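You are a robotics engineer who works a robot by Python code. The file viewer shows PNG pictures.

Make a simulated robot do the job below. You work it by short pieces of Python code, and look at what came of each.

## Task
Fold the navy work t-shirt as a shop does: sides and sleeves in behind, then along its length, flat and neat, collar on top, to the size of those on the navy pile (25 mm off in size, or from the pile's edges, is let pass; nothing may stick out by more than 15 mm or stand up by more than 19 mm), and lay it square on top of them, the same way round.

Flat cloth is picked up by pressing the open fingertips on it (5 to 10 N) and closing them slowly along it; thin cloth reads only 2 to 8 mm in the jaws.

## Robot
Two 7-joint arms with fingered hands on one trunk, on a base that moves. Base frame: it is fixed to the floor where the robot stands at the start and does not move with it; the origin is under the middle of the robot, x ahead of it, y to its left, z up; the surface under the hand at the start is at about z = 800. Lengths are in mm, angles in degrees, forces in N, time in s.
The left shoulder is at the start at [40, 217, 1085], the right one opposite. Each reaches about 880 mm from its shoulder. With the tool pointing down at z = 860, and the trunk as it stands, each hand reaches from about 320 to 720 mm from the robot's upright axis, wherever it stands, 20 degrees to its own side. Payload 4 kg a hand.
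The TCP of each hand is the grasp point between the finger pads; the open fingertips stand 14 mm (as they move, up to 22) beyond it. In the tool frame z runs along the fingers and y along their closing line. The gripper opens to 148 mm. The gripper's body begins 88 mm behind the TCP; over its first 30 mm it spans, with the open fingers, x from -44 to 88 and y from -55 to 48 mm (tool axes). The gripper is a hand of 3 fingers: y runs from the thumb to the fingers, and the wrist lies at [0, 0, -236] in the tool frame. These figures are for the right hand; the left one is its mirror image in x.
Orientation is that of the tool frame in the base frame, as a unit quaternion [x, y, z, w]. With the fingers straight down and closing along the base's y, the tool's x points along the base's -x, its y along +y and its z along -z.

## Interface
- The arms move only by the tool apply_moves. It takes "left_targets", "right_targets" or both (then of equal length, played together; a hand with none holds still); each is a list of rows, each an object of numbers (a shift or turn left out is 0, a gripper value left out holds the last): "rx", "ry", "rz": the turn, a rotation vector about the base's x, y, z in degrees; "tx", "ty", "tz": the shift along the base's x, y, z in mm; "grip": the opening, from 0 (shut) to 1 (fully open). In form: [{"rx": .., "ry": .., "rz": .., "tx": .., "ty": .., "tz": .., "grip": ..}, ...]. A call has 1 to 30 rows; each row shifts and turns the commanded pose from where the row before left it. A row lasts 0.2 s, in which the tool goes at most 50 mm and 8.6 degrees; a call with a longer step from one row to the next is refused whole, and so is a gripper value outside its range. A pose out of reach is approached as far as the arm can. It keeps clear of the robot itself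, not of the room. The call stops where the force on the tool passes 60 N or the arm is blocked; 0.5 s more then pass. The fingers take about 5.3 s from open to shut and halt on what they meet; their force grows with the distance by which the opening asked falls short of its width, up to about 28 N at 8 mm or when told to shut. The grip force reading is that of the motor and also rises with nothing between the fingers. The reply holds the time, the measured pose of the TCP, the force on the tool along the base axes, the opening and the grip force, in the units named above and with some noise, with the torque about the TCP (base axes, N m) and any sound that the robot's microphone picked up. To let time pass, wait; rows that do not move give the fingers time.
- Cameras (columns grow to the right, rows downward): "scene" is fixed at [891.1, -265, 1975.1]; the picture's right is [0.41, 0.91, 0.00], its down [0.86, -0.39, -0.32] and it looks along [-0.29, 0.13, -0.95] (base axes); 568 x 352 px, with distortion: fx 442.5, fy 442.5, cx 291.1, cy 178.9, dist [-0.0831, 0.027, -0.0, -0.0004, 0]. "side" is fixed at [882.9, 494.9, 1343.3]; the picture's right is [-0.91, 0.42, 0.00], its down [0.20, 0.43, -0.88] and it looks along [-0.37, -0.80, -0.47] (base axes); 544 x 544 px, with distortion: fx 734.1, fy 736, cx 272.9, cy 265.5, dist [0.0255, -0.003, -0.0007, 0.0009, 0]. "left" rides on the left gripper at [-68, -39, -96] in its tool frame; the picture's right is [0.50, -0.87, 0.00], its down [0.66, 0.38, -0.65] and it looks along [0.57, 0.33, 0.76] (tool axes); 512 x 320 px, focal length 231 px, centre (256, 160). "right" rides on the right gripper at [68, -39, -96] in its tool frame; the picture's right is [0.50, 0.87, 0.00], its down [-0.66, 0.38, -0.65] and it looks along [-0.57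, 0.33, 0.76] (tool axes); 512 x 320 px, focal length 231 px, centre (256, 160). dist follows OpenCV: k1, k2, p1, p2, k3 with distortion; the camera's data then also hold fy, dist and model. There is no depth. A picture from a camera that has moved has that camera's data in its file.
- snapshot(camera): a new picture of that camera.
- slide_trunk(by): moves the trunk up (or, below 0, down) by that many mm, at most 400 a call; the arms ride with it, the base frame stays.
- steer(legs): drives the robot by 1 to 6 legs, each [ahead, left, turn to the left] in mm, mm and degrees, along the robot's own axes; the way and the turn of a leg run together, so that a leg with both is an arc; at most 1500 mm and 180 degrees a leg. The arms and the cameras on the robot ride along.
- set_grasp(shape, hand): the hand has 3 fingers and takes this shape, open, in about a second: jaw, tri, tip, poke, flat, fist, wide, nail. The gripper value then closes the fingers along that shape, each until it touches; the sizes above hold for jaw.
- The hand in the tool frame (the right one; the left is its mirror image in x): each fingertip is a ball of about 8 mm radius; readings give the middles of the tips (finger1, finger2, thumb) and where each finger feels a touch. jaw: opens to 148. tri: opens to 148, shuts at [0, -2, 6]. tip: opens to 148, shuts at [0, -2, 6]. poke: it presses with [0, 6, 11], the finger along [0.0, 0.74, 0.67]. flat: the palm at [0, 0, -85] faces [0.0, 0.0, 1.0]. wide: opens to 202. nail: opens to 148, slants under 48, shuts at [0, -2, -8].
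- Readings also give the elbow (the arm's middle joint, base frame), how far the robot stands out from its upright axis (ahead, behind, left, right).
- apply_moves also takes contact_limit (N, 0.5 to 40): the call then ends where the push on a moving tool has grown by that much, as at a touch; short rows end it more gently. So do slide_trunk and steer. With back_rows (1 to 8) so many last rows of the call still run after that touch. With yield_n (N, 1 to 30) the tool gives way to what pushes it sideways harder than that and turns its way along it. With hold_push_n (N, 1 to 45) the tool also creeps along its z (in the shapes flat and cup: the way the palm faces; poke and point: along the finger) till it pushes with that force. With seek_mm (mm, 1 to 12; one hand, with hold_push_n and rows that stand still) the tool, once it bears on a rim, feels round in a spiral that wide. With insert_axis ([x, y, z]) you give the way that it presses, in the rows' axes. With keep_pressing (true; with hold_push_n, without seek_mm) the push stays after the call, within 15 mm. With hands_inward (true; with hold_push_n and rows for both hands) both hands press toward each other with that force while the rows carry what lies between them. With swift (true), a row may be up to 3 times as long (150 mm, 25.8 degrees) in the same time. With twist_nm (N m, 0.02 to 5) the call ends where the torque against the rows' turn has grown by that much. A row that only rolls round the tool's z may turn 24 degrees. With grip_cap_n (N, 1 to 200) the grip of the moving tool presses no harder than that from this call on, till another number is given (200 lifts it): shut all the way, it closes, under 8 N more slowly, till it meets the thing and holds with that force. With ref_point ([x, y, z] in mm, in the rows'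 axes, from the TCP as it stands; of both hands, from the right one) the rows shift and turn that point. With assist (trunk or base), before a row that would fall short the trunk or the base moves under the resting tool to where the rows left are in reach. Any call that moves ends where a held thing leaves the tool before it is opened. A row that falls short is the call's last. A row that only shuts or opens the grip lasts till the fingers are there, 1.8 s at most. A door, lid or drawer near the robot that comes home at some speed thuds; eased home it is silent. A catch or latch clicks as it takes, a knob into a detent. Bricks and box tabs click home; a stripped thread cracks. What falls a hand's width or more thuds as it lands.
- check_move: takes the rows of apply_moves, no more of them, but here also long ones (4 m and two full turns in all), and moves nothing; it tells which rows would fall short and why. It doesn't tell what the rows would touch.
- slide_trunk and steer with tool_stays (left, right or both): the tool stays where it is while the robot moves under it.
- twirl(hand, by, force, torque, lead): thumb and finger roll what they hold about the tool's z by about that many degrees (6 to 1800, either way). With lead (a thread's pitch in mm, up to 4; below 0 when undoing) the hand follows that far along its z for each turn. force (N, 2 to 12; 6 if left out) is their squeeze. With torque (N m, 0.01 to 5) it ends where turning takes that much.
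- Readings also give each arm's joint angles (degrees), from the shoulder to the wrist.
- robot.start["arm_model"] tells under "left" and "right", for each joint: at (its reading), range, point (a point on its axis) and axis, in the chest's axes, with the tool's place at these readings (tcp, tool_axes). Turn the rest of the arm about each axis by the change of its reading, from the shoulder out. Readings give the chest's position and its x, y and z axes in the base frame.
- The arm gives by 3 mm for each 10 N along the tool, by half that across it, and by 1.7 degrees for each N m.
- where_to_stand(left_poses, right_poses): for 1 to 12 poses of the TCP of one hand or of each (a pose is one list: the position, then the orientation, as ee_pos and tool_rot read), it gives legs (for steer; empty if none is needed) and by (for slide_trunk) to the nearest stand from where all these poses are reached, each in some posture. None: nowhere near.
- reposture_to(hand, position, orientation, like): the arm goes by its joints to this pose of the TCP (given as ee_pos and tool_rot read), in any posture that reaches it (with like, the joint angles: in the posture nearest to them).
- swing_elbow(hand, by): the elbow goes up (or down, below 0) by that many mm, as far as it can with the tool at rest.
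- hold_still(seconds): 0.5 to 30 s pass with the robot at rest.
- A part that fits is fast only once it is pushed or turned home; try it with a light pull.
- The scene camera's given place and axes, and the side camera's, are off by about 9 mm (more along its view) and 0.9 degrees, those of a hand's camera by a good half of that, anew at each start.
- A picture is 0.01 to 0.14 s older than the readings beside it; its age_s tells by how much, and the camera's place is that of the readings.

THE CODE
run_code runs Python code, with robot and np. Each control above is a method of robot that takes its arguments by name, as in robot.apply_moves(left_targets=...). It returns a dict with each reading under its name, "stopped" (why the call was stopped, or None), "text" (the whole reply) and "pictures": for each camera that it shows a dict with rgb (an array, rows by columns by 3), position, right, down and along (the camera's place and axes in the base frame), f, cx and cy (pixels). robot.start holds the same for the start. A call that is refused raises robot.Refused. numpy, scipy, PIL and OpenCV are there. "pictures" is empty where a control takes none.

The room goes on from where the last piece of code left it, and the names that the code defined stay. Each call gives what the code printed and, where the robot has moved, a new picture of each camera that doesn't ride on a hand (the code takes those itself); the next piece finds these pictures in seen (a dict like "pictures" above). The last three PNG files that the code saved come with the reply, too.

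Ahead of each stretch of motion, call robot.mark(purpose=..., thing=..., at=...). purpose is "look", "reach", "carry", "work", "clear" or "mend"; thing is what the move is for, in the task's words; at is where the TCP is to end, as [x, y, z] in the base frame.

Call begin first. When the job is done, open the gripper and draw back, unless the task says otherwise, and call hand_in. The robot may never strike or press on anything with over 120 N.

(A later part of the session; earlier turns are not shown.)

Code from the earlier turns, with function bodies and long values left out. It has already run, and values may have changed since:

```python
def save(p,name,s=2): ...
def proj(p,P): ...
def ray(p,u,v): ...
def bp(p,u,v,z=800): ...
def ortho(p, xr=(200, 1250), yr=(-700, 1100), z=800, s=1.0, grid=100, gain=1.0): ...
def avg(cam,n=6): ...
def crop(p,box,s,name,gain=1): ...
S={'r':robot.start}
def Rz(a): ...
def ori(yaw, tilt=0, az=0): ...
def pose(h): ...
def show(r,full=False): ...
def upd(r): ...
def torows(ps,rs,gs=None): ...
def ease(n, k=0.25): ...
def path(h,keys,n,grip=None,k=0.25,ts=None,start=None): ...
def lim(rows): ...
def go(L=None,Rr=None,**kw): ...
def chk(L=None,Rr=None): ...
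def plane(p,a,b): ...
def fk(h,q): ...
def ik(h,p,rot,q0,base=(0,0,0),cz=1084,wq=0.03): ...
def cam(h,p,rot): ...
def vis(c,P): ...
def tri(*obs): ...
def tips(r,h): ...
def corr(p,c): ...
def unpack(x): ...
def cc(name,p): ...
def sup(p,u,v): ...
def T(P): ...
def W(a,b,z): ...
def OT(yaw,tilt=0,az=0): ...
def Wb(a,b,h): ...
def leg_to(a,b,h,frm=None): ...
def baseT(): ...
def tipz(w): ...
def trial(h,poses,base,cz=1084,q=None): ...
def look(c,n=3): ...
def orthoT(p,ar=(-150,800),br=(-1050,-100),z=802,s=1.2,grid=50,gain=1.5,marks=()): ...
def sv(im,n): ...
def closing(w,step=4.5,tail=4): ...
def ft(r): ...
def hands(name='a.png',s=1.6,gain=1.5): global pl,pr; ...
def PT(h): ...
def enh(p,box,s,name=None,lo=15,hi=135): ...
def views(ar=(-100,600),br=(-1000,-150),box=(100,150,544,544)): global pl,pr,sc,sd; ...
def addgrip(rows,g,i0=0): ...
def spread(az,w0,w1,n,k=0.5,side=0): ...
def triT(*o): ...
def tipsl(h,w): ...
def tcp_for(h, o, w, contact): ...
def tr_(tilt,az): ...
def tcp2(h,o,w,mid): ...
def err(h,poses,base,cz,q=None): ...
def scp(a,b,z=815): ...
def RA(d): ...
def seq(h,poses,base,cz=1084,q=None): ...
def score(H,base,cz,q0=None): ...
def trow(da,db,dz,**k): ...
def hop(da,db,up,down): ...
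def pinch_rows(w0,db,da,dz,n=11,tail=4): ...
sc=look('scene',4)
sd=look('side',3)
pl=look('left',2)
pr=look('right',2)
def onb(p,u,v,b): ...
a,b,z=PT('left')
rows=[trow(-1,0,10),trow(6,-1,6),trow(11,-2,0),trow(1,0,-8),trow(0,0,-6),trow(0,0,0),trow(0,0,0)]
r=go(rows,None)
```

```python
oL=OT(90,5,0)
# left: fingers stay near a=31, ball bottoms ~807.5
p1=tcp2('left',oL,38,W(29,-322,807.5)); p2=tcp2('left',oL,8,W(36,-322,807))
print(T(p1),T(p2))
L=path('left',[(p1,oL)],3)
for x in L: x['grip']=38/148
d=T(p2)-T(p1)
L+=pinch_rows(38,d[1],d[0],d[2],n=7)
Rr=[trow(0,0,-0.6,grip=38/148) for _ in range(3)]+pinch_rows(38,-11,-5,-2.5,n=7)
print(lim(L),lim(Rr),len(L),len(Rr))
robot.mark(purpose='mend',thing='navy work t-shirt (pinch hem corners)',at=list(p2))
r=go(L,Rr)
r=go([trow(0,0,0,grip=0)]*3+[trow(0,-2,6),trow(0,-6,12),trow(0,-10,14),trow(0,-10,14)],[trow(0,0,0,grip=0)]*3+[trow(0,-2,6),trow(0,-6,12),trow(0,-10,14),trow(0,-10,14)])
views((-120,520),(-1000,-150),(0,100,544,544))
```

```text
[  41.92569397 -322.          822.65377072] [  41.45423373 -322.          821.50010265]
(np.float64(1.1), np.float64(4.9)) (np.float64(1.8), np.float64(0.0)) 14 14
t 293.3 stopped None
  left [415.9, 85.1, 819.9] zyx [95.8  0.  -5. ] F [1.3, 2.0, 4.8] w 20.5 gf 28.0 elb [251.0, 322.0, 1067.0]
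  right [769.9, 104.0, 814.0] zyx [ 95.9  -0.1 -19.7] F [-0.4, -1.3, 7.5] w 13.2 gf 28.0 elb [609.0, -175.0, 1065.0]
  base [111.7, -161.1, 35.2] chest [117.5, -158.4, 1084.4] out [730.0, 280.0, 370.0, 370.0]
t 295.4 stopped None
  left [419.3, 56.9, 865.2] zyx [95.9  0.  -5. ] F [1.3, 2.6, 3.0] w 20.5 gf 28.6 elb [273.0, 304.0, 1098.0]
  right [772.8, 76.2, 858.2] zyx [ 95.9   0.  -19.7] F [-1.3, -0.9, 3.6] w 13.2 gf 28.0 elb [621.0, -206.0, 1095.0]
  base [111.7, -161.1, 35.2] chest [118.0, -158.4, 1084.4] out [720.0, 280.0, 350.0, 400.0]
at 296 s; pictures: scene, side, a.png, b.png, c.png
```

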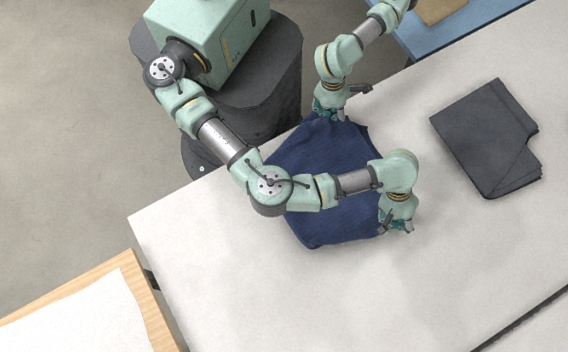

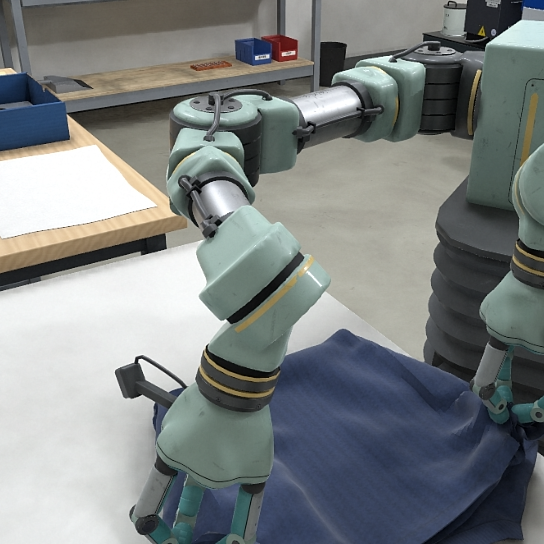

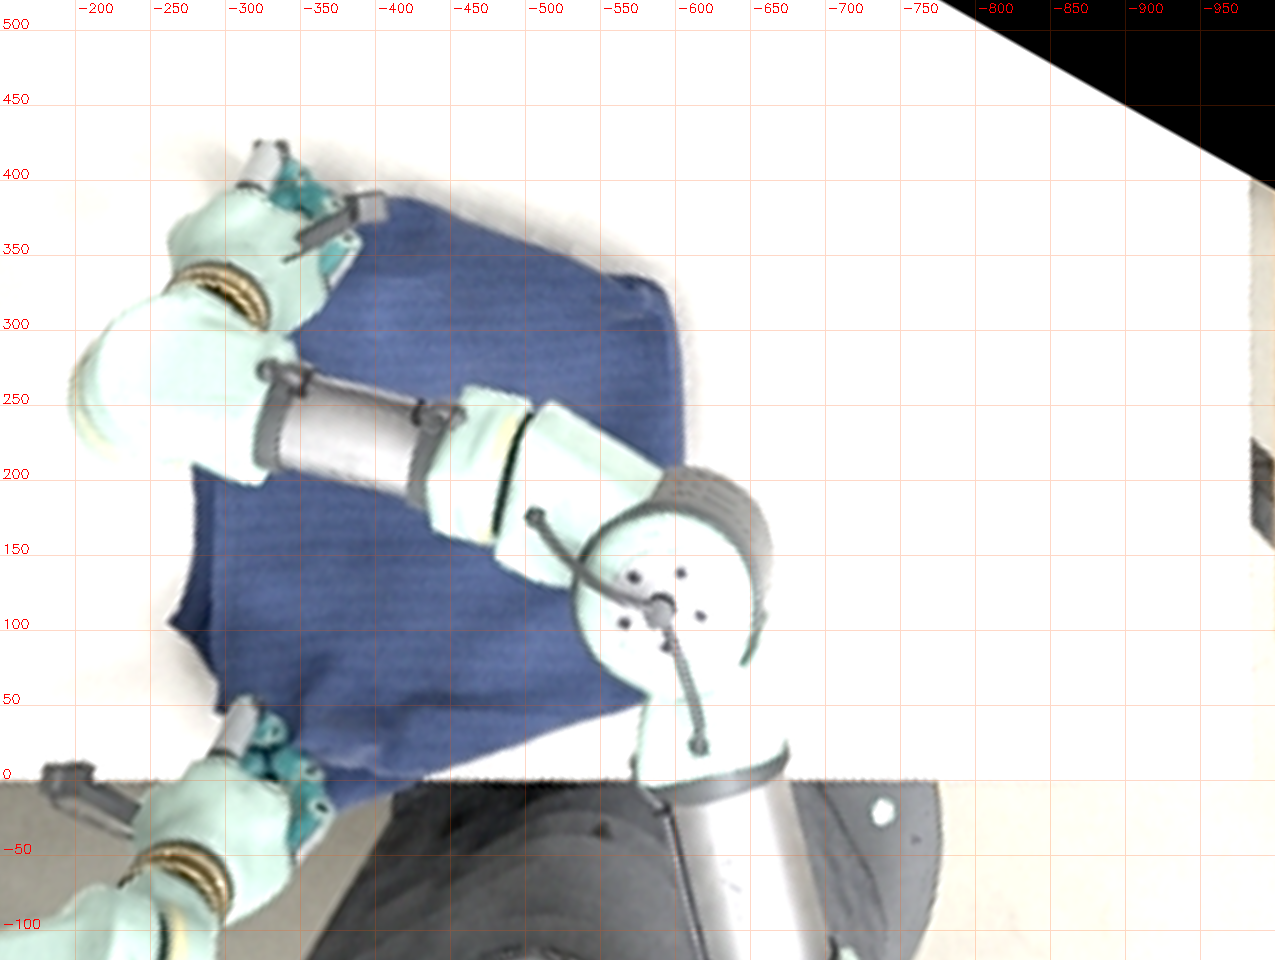

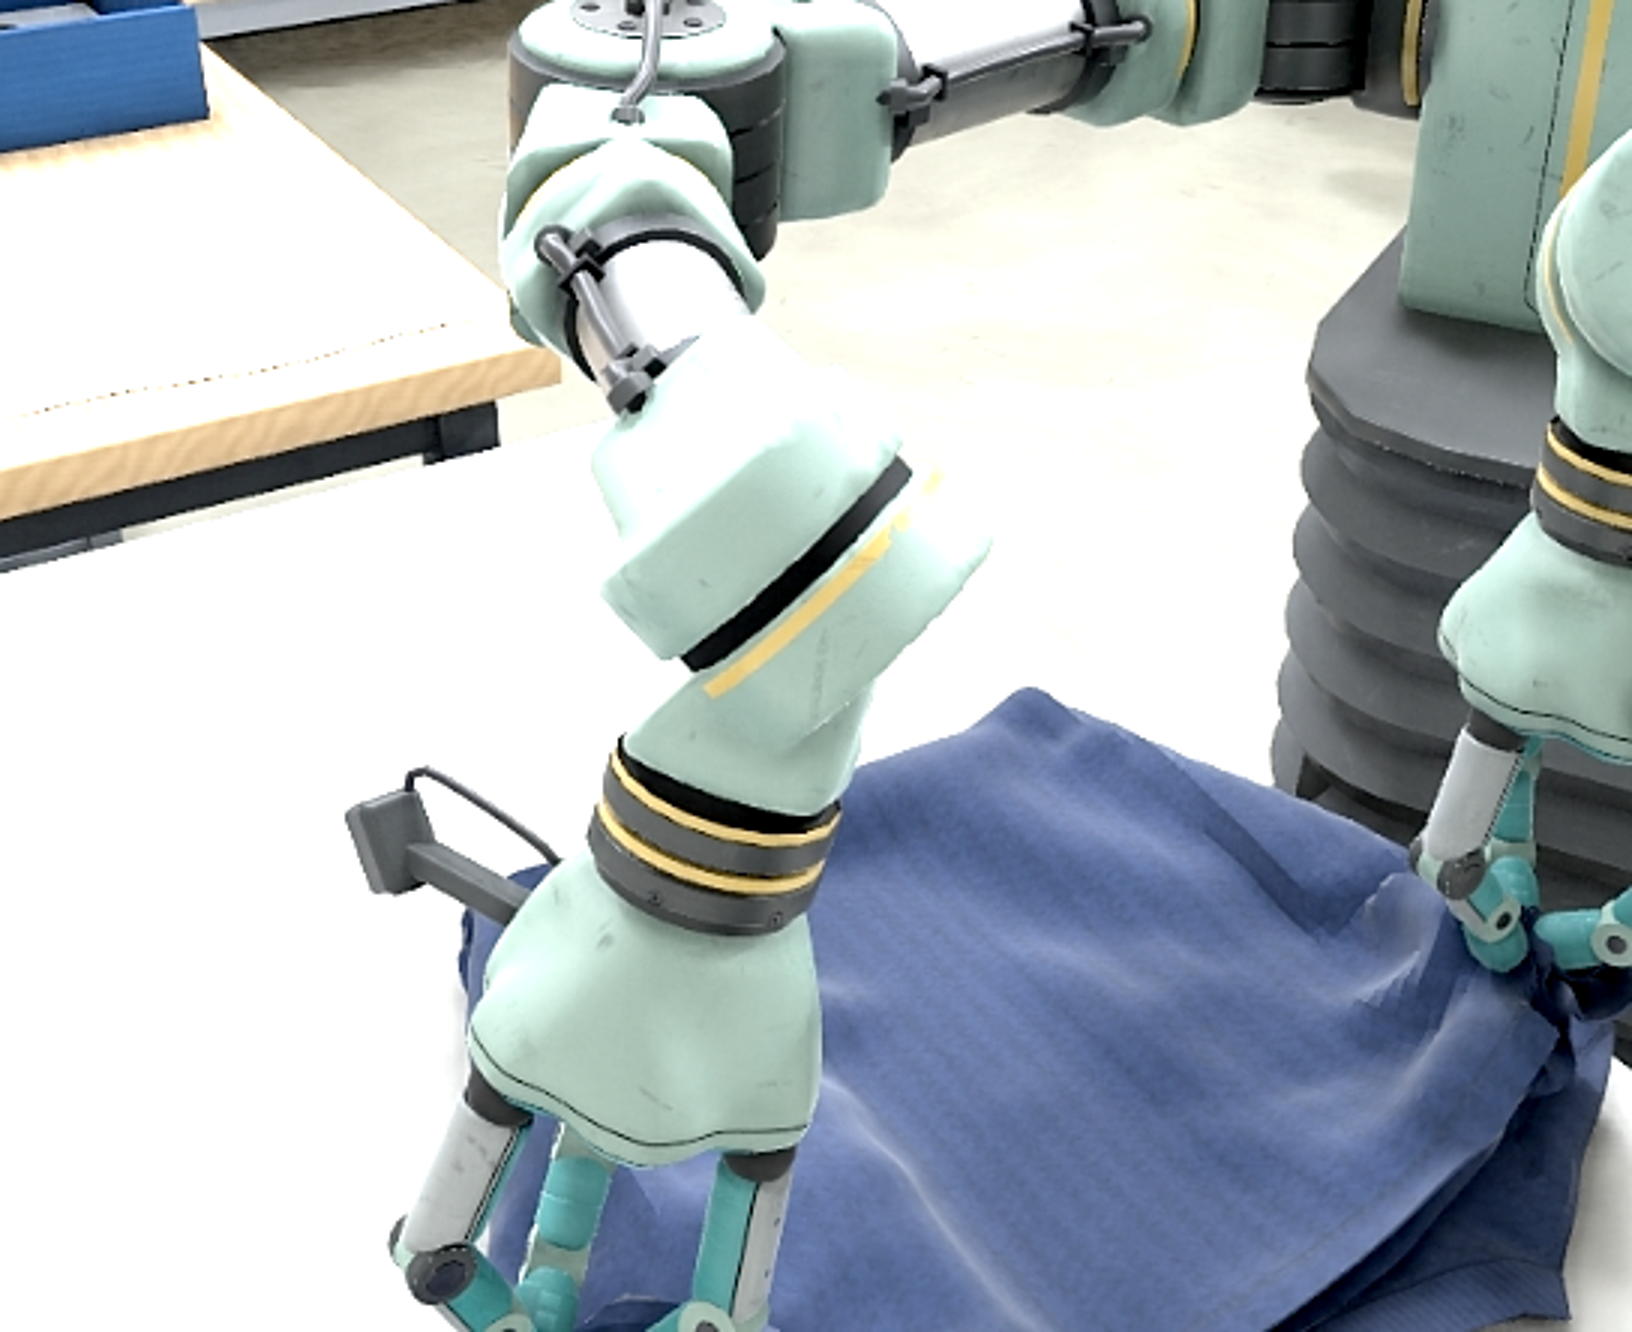

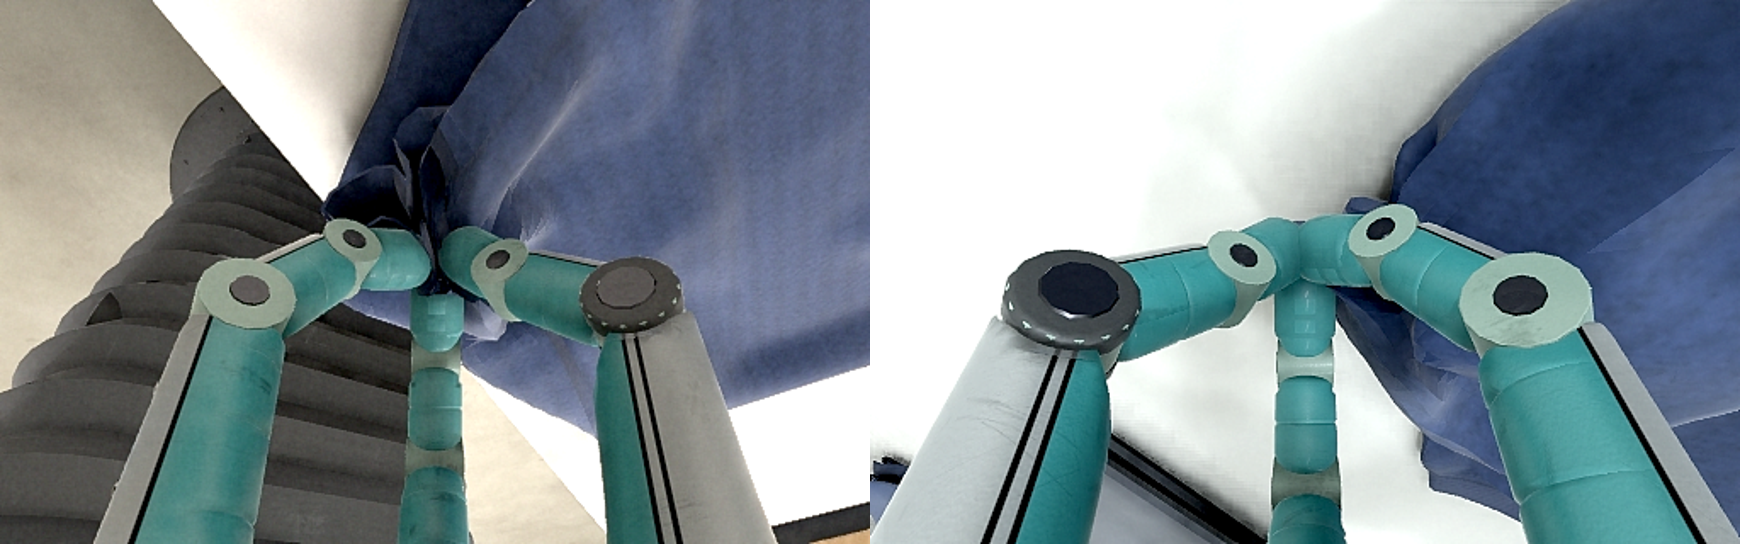

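```python
print(PT('left'),PT('right'))
```

```text
[  42.4386239  -349.87462408  865.2       ] [ 396.1421273  -364.99321146  858.2       ]
at 296 s; pictures: none, as the robot has not moved
```

```python
oL=OT(90,5,0); oR=OT(90,20,0)
H1={'left':[((42,-350,865),oL),((42,-450,960),OT(90,0,0)),((42,-540,1040),OT(90,0,0))],'right':[((396,-365,858),oR),((380,-450,955),OT(90,25,0)),((365,-540,1035),OT(90,35,0))]}
for h in H1:
    o,q=seq(h,H1[h],(-285,-537,29.6)); print(h,o)
H2={'left':[((42,-540,1040),OT(90,0,0)),((40,-620,1060),OT(90,0,0)),((30,-750,950),OT(90,0,0)),((20,-860,850),OT(90,0,0)),((150,-880,830),OT(90,10,0))],
    'right':[((365,-540,1035),OT(90,35,0)),((365,-620,1055),OT(90,35,0)),((370,-750,945),OT(90,25,0)),((380,-860,850),OT(90,20,0)),((240,-880,830),OT(90,5,0))]}
for base in [(-304,-775,16),(-304,-775,22),(-304,-810,18),(-304,-740,16),(-310,-840,24),(-320,-800,14)]:
    print(base,score(H2,base,1084)[:2])
for h in H2:
    o,q=seq(h,H2[h],(-304,-775,16)); print(h,o)
```

```text
left [(0, [91, 16, -89, 120, -127, 109, 40], [-80, -90, 1096]), (0, [101, -1, -80, 108, -116, 118, 41], [-30, -182, 1161]), (0, [111, -14, -74, 93, -111, 123, 40], [-22, -274, 1221])]
right [(0, [91, 22, -94, 67, -137, 99, 46], [214, -625, 1092]), (0, [103, 36, -96, 90, -139, 108, 48], [216, -722, 1154]), (0, [115, 50, -98, 108, -144, 114, 47], [190, -814, 1191])]
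(-304, -775, 16) (0, np.float64(3.0))
(-304, -775, 22) (24, np.float64(3.0))
(-304, -810, 18) (2, np.float64(-1.0))
(-304, -740, 16) (21, np.float64(3.0))
(-310, -840, 24) (3, np.float64(-9.0))
(-320, -800, 14) (14, np.float64(3.0))
left [(0, [112, 34, -82, 112, -110, 126, 22], [-90, -303, 1209]), (0, [112, 22, -78, 109, -108, 127, 32], [-47, -364, 1226]), (0, [99, 2, -79, 112, -118, 119, 55], [26, -473, 1147]), (0, [88, -15, -89, 101, -128, 113, 63], [40, -582, 1075]), (0, [89, -20, -93, 77, -133, 103, 50], [37, -611, 1077])]
right [(0, [106, -12, -94, 37, -137, 100, 34], [90, -777, 1181]), (0, [109, 5, -94, 62, -138, 105, 40], [127, -876, 1206]), (0, [100, 26, -94, 81, -136, 101, 41], [154, -1004, 1145]), (0, [91, 39, -95, 85, -134, 92, 37], [141, -1090, 1089]), (0, [91, 48, -95, 107, -127, 102, 44], [119, -1140, 1087])]
at 296 s; pictures: none, as the robot has not moved
```

```python
robot.mark(purpose='mend',thing='navy work t-shirt (open the lengthwise fold)',at=list(W(42,-540,1040)))
L=path('left',[(W(42,-450,960),OT(90,0,0)),(W(42,-540,1040),OT(90,0,0))],14)
Rr=path('right',[(W(384,-455,953),OT(90,25,0)),(W(368,-540,1035),OT(90,35,0))],14)
print(lim(L),lim(Rr))
c=chk(L,Rr)
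if 'every row is in reach' in c['text']:
    go(L,Rr)
    views((-120,520),(-1000,-150),(0,60,544,544))
```

```text
(np.float64(22.5), np.float64(0.8)) (np.float64(21.8), np.float64(1.8))
every row is in reach
left fingertips at the last pose, as now bent (base frame): [[432.0, -125.0, 1039.0], [435.0, -141.0, 1039.0], [449.0, -131.0, 1037.0]]
right fingertips at the last pose, as now bent (base frame): [[764.0, -107.0, 1034.0], [760.0, -93.0, 1032.0], [771.0, -100.0, 1038.0]]
t 299.3 stopped None
  left [437.4, -133.1, 1040.5] zyx [95.6  0.2 -0.2] F [2.2, 2.6, 2.6] w 20.5 gf 28.2 elb [348.0, 128.0, 1223.0]
  right [761.8, -101.8, 1034.9] zyx [ 95.4   0.1 -34.8] F [-1.2, -1.3, 3.8] w 13.2 gf 28.0 elb [612.0, -392.0, 1196.0]
  base [111.7, -161.1, 35.2] chest [118.2, -160.6, 1084.2] out [590.0, 280.0, 280.0, 550.0]
at 299 s; pictures: scene, side, a.png, b.png, c.png
```

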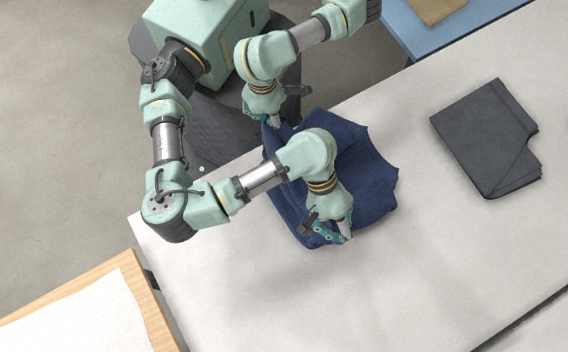

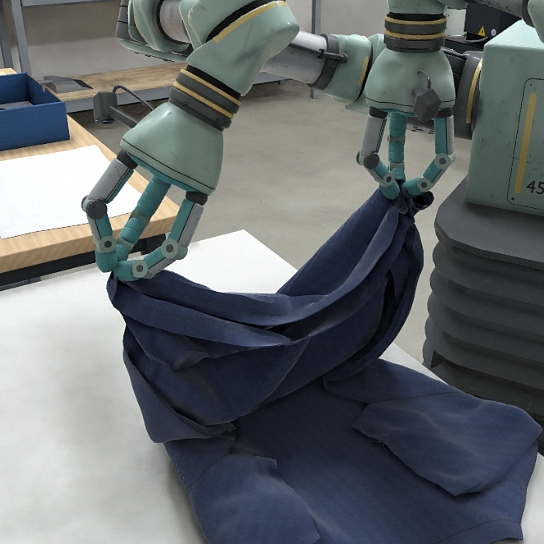

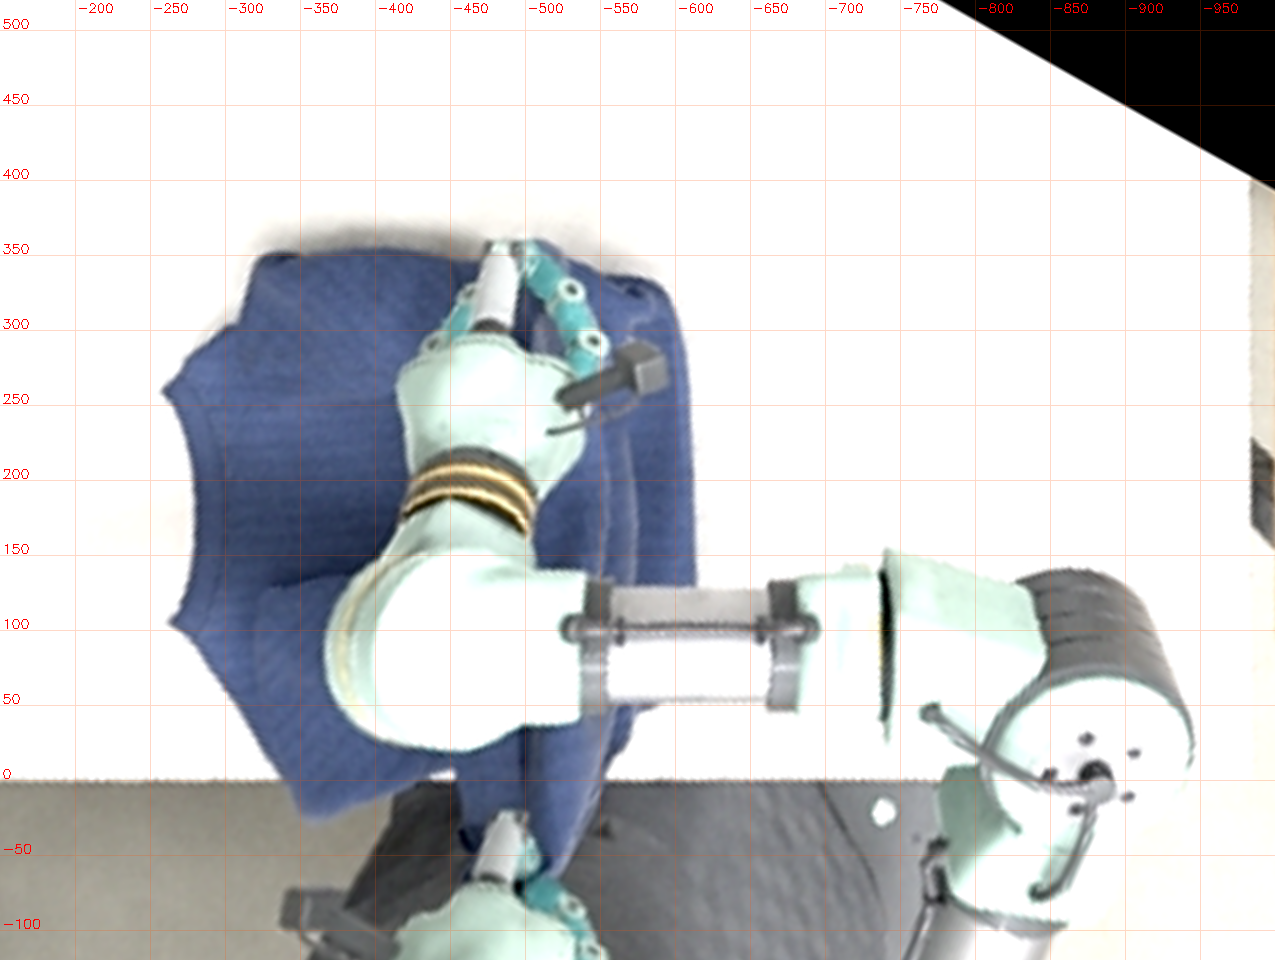

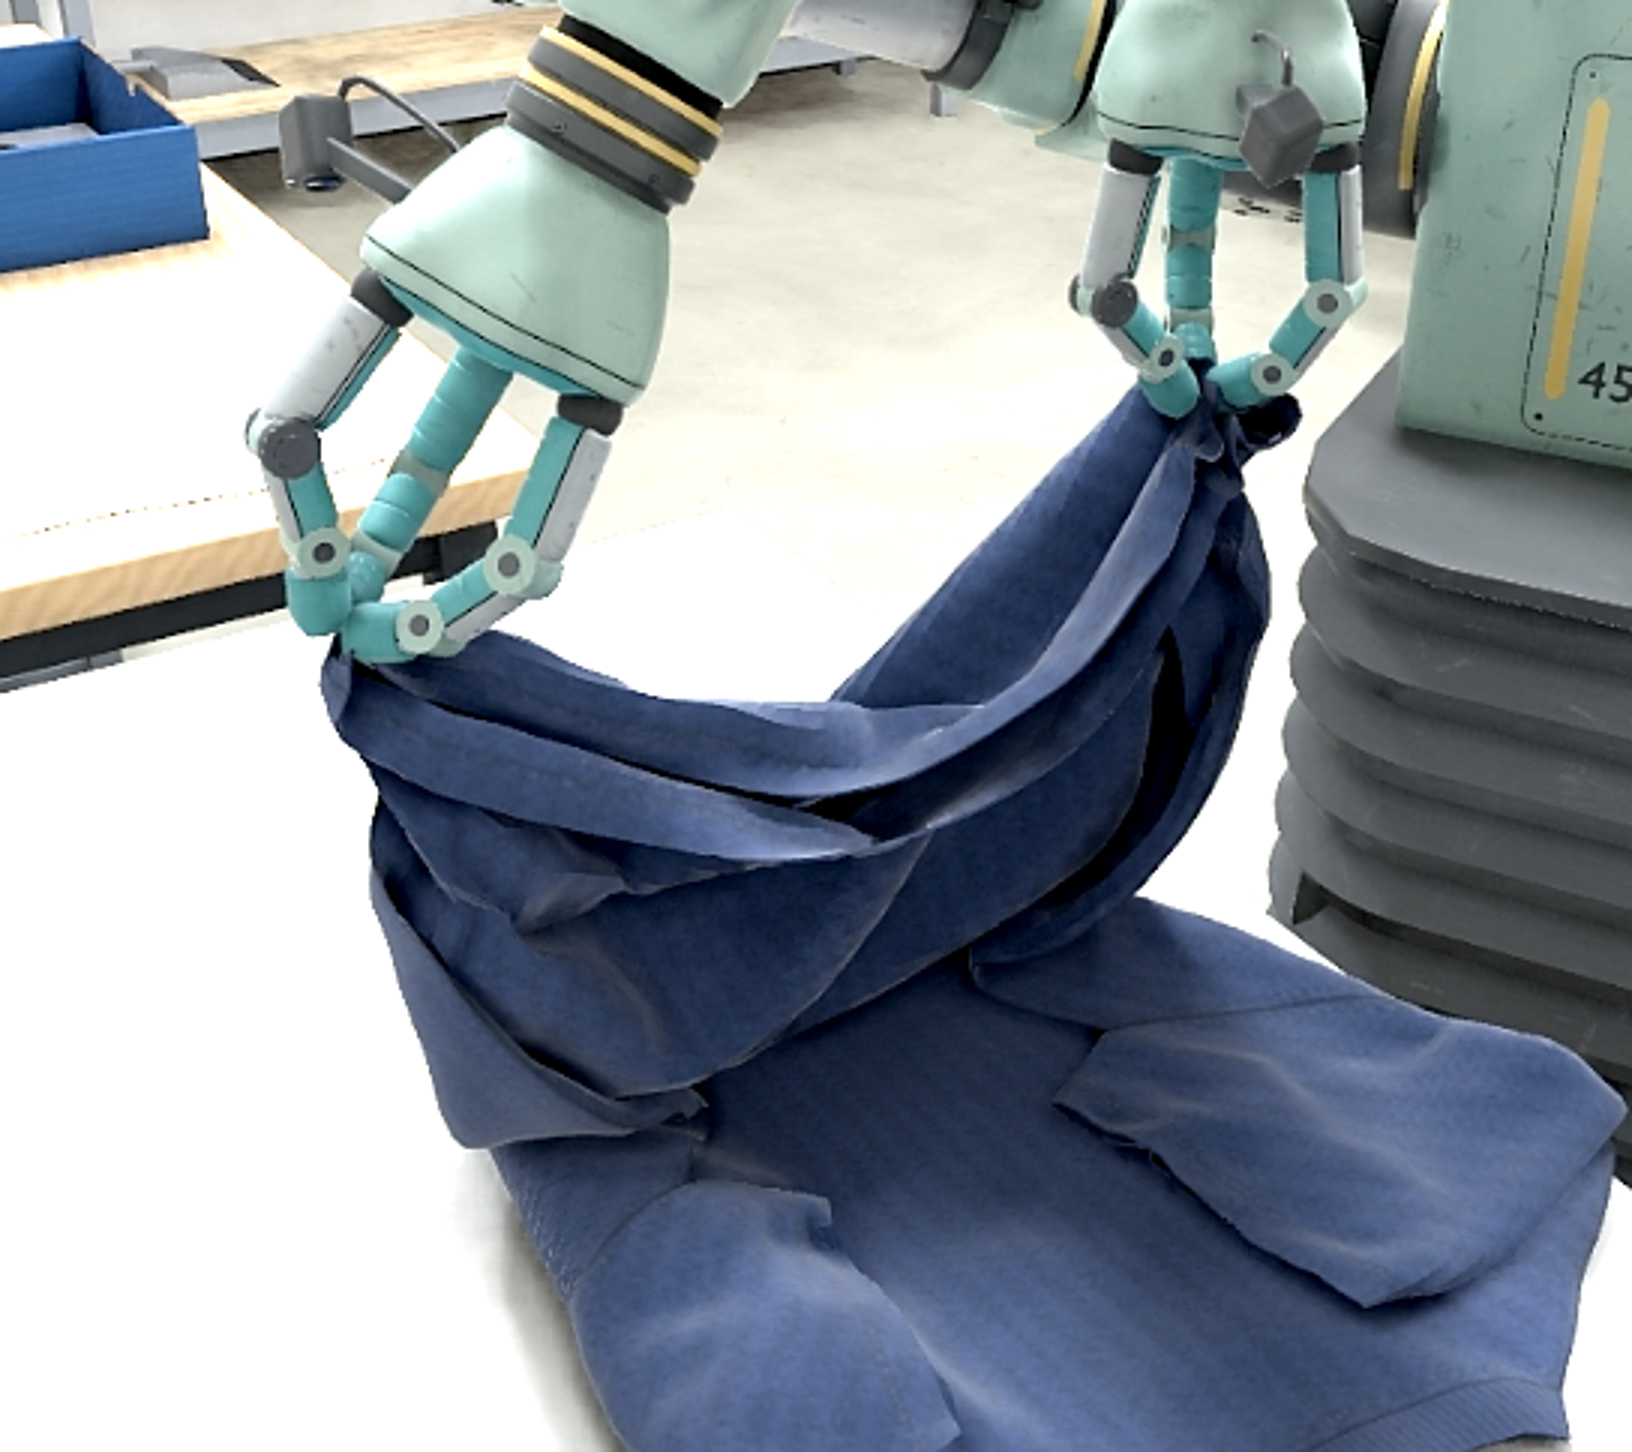

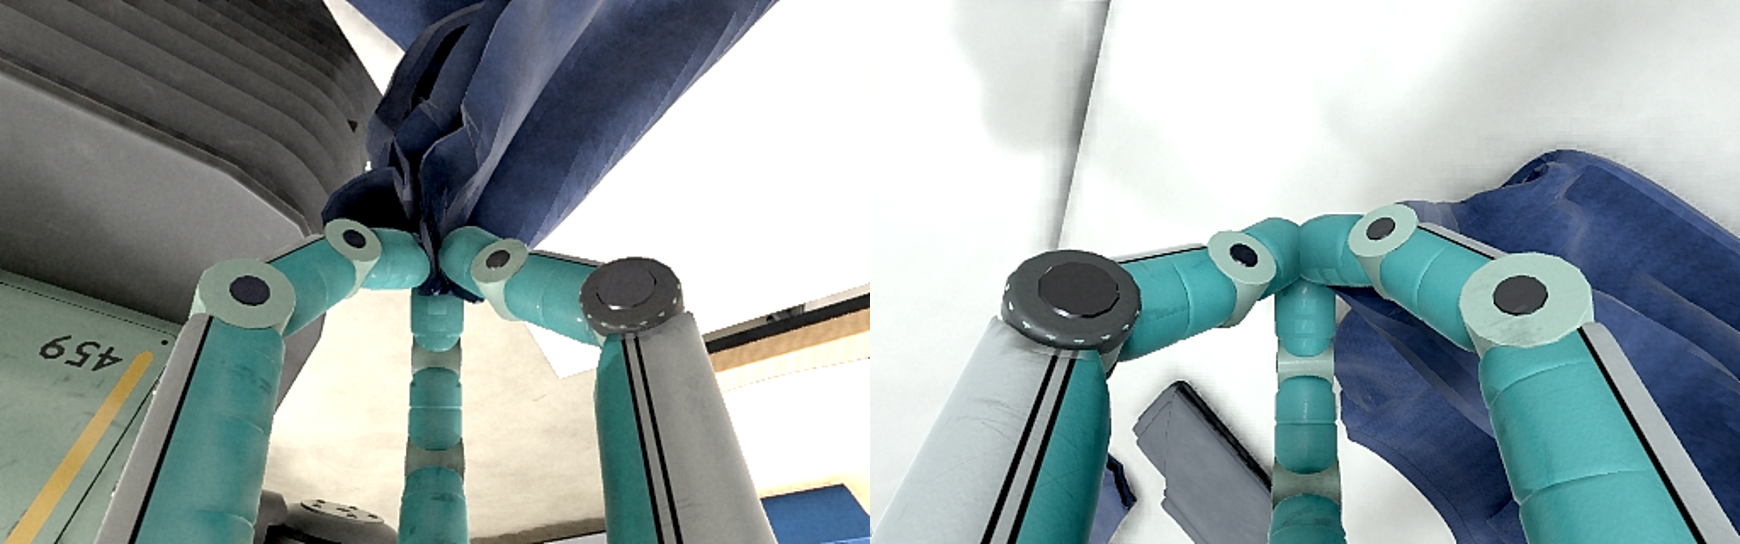

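```python
robot.mark(purpose='mend',thing='navy work t-shirt (open the lengthwise fold)',at=list(W(15,-800,905)))
r=upd(robot.steer(legs=[leg_to(-308,-785,16)],tool_stays='both')); show(r); print(baseT(),PT('left'),PT('right'))
if r['stopped'] is None:
    L=path('left',[(W(32,-625,1062),OT(90,0,0)),(W(18,-720,985),OT(90,0,0)),(W(14,-800,912),OT(90,0,0))],16)
    Rr=path('right',[(W(385,-625,1058),OT(90,38,0)),(W(402,-720,980),OT(90,32,0)),(W(408,-800,908),OT(90,25,0))],16)
    print(lim(L),lim(Rr))
    c=chk(L,Rr)
    if 'every row is in reach' in c['text']:
        go(L,Rr)
views((-120,520),(-1000,-150),(0,100,544,544))
```

```text
t 305.0 stopped None
  left [434.5, -129.2, 1040.0] zyx [95.4  0.2 -0.1] F [3.0, 1.7, 3.3] w 20.5 gf 27.9 elb [273.0, 87.0, 1206.0]
  right [761.3, -97.2, 1035.7] zyx [ 95.2   0.3 -35.3] F [-2.3, -2.5, 4.0] w 13.2 gf 28.4 elb [491.0, -354.0, 1178.0]
  base [110.8, -412.8, 21.7] chest [118.4, -405.5, 1084.1] out [750.0, 280.0, 470.0, 280.0]
[-310.2 -787.4   16.1] [  39.49514878 -536.57113169 1040.        ] [ 367.85809883 -536.45697945 1035.7       ]
(np.float64(27.5), np.float64(0.1)) (np.float64(27.6), np.float64(1.6))
every row is in reach
left fingertips at the last pose, as now bent (base frame): [[431.0, -388.0, 911.0], [433.0, -404.0, 911.0], [448.0, -395.0, 909.0]]
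right fingertips at the last pose, as now bent (base frame): [[829.0, -364.0, 906.0], [824.0, -351.0, 904.0], [836.0, -358.0, 909.0]]
t 308.8 stopped None
  left [435.6, -396.1, 911.6] zyx [95.5  0.   0. ] F [3.2, 2.7, 3.3] w 20.5 gf 28.5 elb [428.0, -119.0, 1120.0]
  right [826.8, -358.8, 907.9] zyx [ 95.7  -0.2 -24.8] F [-2.5, -2.1, 5.0] w 13.2 gf 27.9 elb [595.0, -618.0, 1122.0]
  base [110.8, -412.7, 21.7] chest [119.8, -408.7, 1083.4] out [720.0, 280.0, 280.0, 450.0]
at 309 s; pictures: scene, side, a.png, b.png, c.png
```

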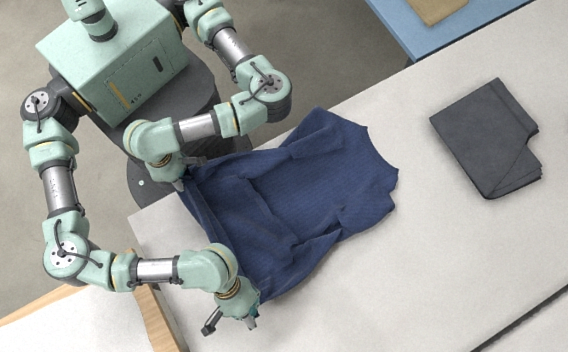

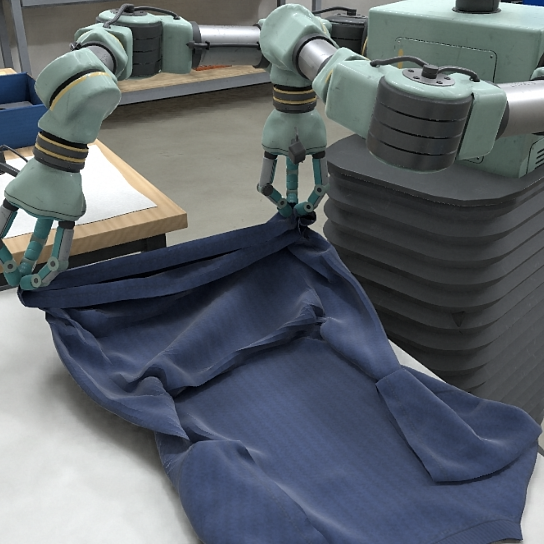

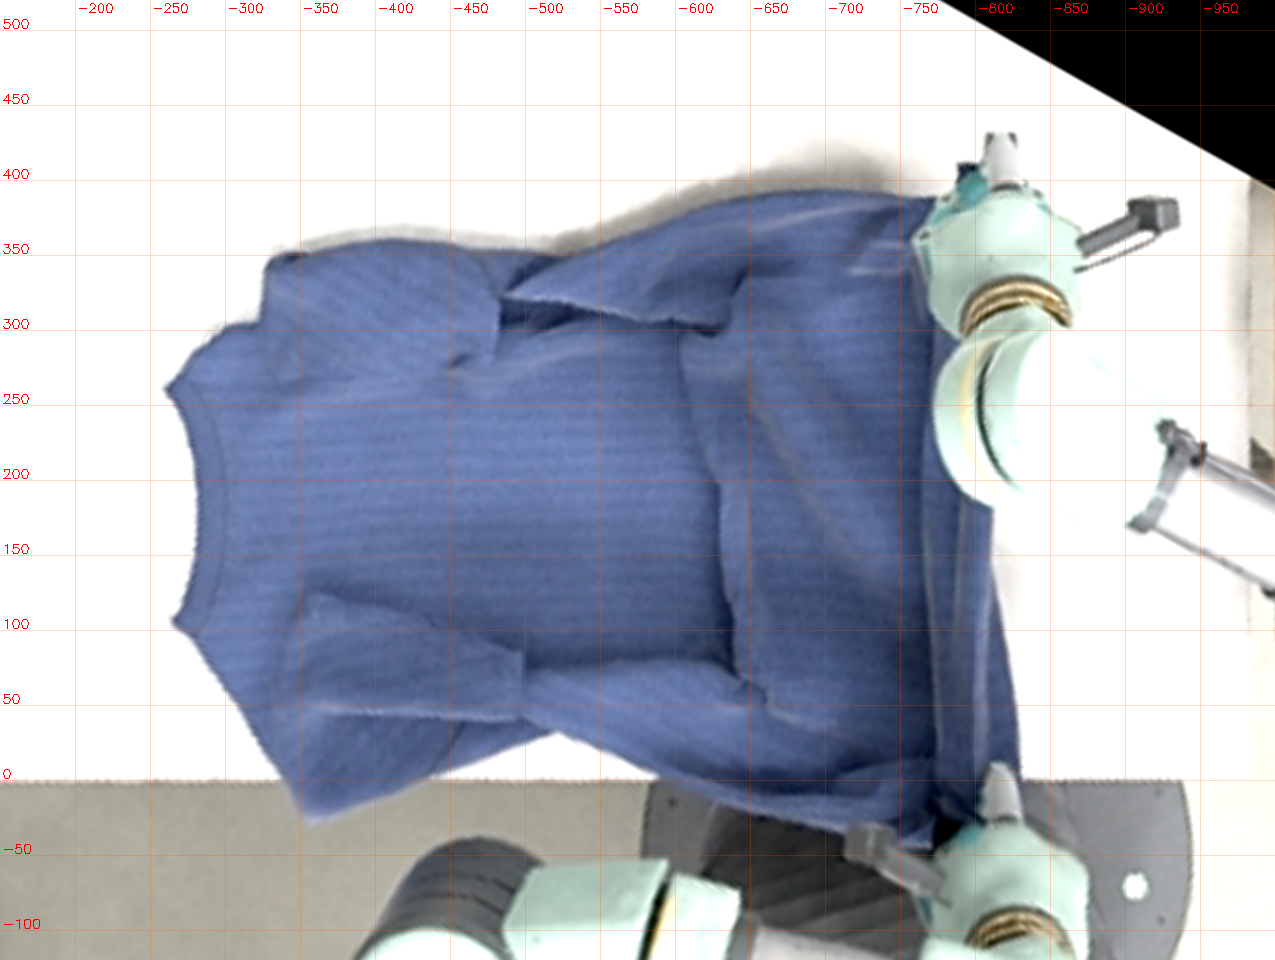

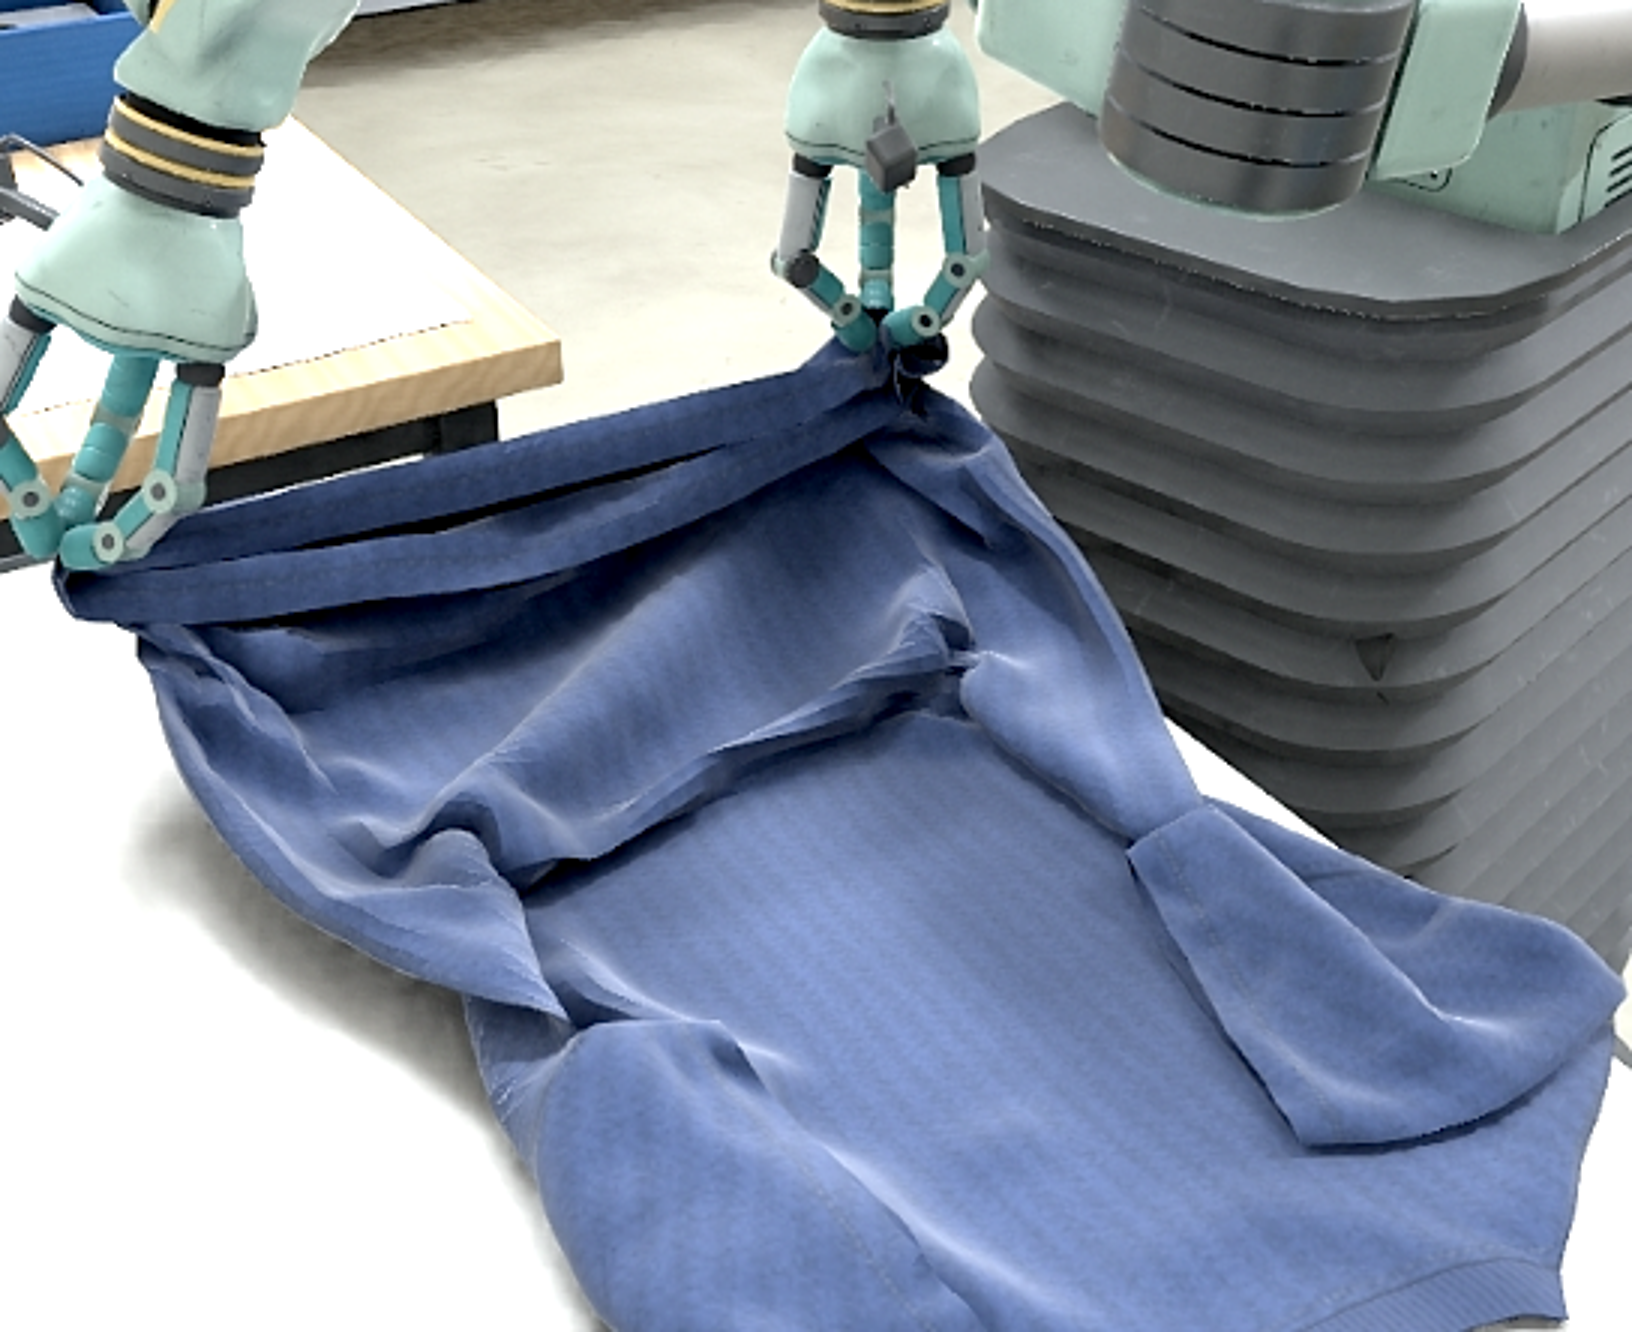

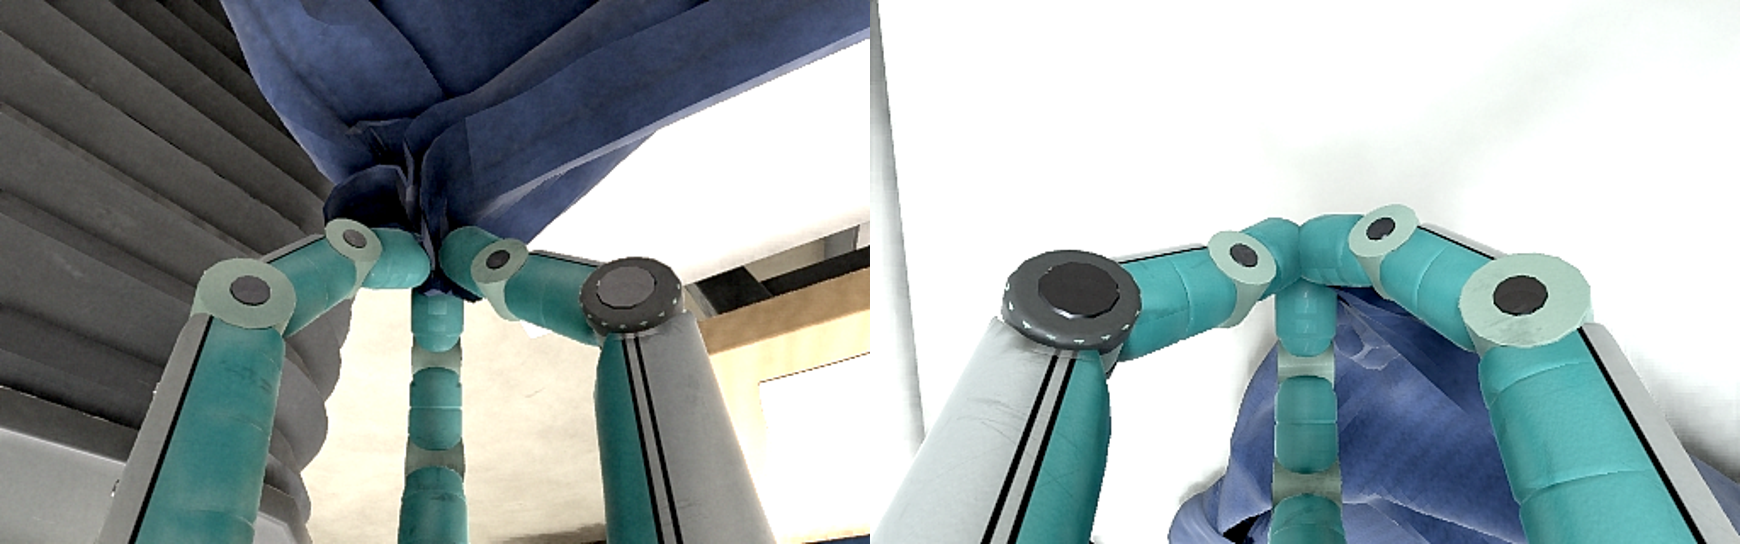

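```python
H2={'left':[((14,-800,912),OT(90,0,0)),((14,-870,860),OT(90,0,0)),((14,-925,830),OT(90,0,0)),((80,-925,850),OT(90,0,0)),((155,-925,825),OT(90,10,0))],
    'right':[((408,-800,908),OT(90,25,0)),((408,-870,856),OT(90,22,0)),((408,-925,825),OT(90,20,0)),((340,-925,850),OT(90,10,0)),((265,-925,825),OT(90,0,0))]}
for base in [(-310,-787,16),(-330,-880,20),(-320,-850,16),(-320,-850,10),(-320,-820,8),(-330,-880,14),(-340,-900,16)]:
    print(base,score(H2,base,1084)[:2])
for h in H2:
    o,q=seq(h,H2[h],(-320,-850,12)); print(h,o)
```

```text
(-310, -787, 16) (21, np.float64(3.0))
(-330, -880, 20) (0, np.float64(6.0))
(-320, -850, 16) (0, np.float64(7.0))
(-320, -850, 10) (0, np.float64(14.0))
(-320, -820, 8) (0, np.float64(11.0))
(-330, -880, 14) (0, np.float64(13.0))
(-340, -900, 16) (0, np.float64(14.0))
left [(0, [94, 10, -82, 119, -121, 117, 59], [23, -522, 1117]), (0, [89, -2, -87, 112, -128, 114, 64], [39, -592, 1080]), (0, [86, -10, -90, 103, -130, 112, 65], [39, -647, 1059]), (0, [89, -10, -89, 90, -127, 111, 52], [40, -649, 1081]), (0, [88, -12, -93, 81, -134, 103, 49], [39, -656, 1072])]
right [(0, [95, 10, -94, 54, -133, 92, 31], [127, -1013, 1115]), (0, [90, 20, -94, 61, -132, 89, 30], [130, -1075, 1087]), (0, [87, 27, -93, 64, -131, 86, 27], [125, -1116, 1070]), (0, [92, 30, -95, 75, -125, 98, 27], [120, -1139, 1096]), (0, [90, 34, -95, 85, -121, 103, 31], [115, -1159, 1084])]
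at 309 s; pictures: none, as the robot has not moved
```

```python
robot.mark(purpose='mend',thing='navy work t-shirt (lay the hem half flat)',at=list(W(14,-915,832)))
r=upd(robot.steer(legs=[leg_to(-318,-850,12)],tool_stays='both')); show(r); print(baseT(),PT('left'),PT('right'))
if r['stopped'] is None:
    L=path('left',[(W(15,-865,880),OT(90,0,0)),(W(15,-915,840),OT(90,0,0))],10)
    Rr=path('right',[(W(408,-865,875),OT(90,22,0)),(W(408,-915,834),OT(90,20,0))],10)
    print(lim(L),lim(Rr))
    c=chk(L,Rr)
    if 'every row is in reach' in c['text']:
        go(L,Rr)
views((-120,520),(-1000,-150),(0,100,544,544))
```

```text
t 311.4 stopped None
  left [435.3, -395.6, 911.5] zyx [95.6 -0.1 -0.1] F [3.8, 2.1, 3.8] w 20.5 gf 28.5 elb [424.0, -120.0, 1115.0]
  right [826.1, -359.0, 907.4] zyx [ 95.7   0.  -25.1] F [-2.9, -2.0, 4.6] w 13.2 gf 28.0 elb [576.0, -609.0, 1120.0]
  base [112.9, -473.5, 17.6] chest [117.6, -471.5, 1083.7] out [750.0, 280.0, 310.0, 340.0]
[-314. -848.   12.] [  14.4220256  -801.78979336  911.5       ] [ 406.92920026 -803.31223803  907.4       ]
(np.float64(16.5), np.float64(0.0)) (np.float64(16.5), np.float64(0.7))
every row is in reach
left fingertips at the last pose, as now bent (base frame): [[442.0, -501.0, 839.0], [445.0, -517.0, 839.0], [459.0, -508.0, 837.0]]
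right fingertips at the last pose, as now bent (base frame): [[840.0, -476.0, 833.0], [835.0, -463.0, 831.0], [847.0, -470.0, 834.0]]
t 314.1 stopped None
  left [446.8, -508.7, 839.9] zyx [95.5 -0.2 -0.1] F [3.1, 2.2, 3.9] w 20.5 gf 27.8 elb [450.0, -231.0, 1068.0]
  right [837.8, -470.8, 834.0] zyx [ 95.7   0.  -20.1] F [-2.3, -1.5, 5.2] w 13.2 gf 28.3 elb [581.0, -699.0, 1080.0]
  base [112.9, -473.4, 17.6] chest [117.6, -472.7, 1083.7] out [740.0, 280.0, 280.0, 430.0]
at 315 s; pictures: scene, side, a.png, b.png, c.png
```

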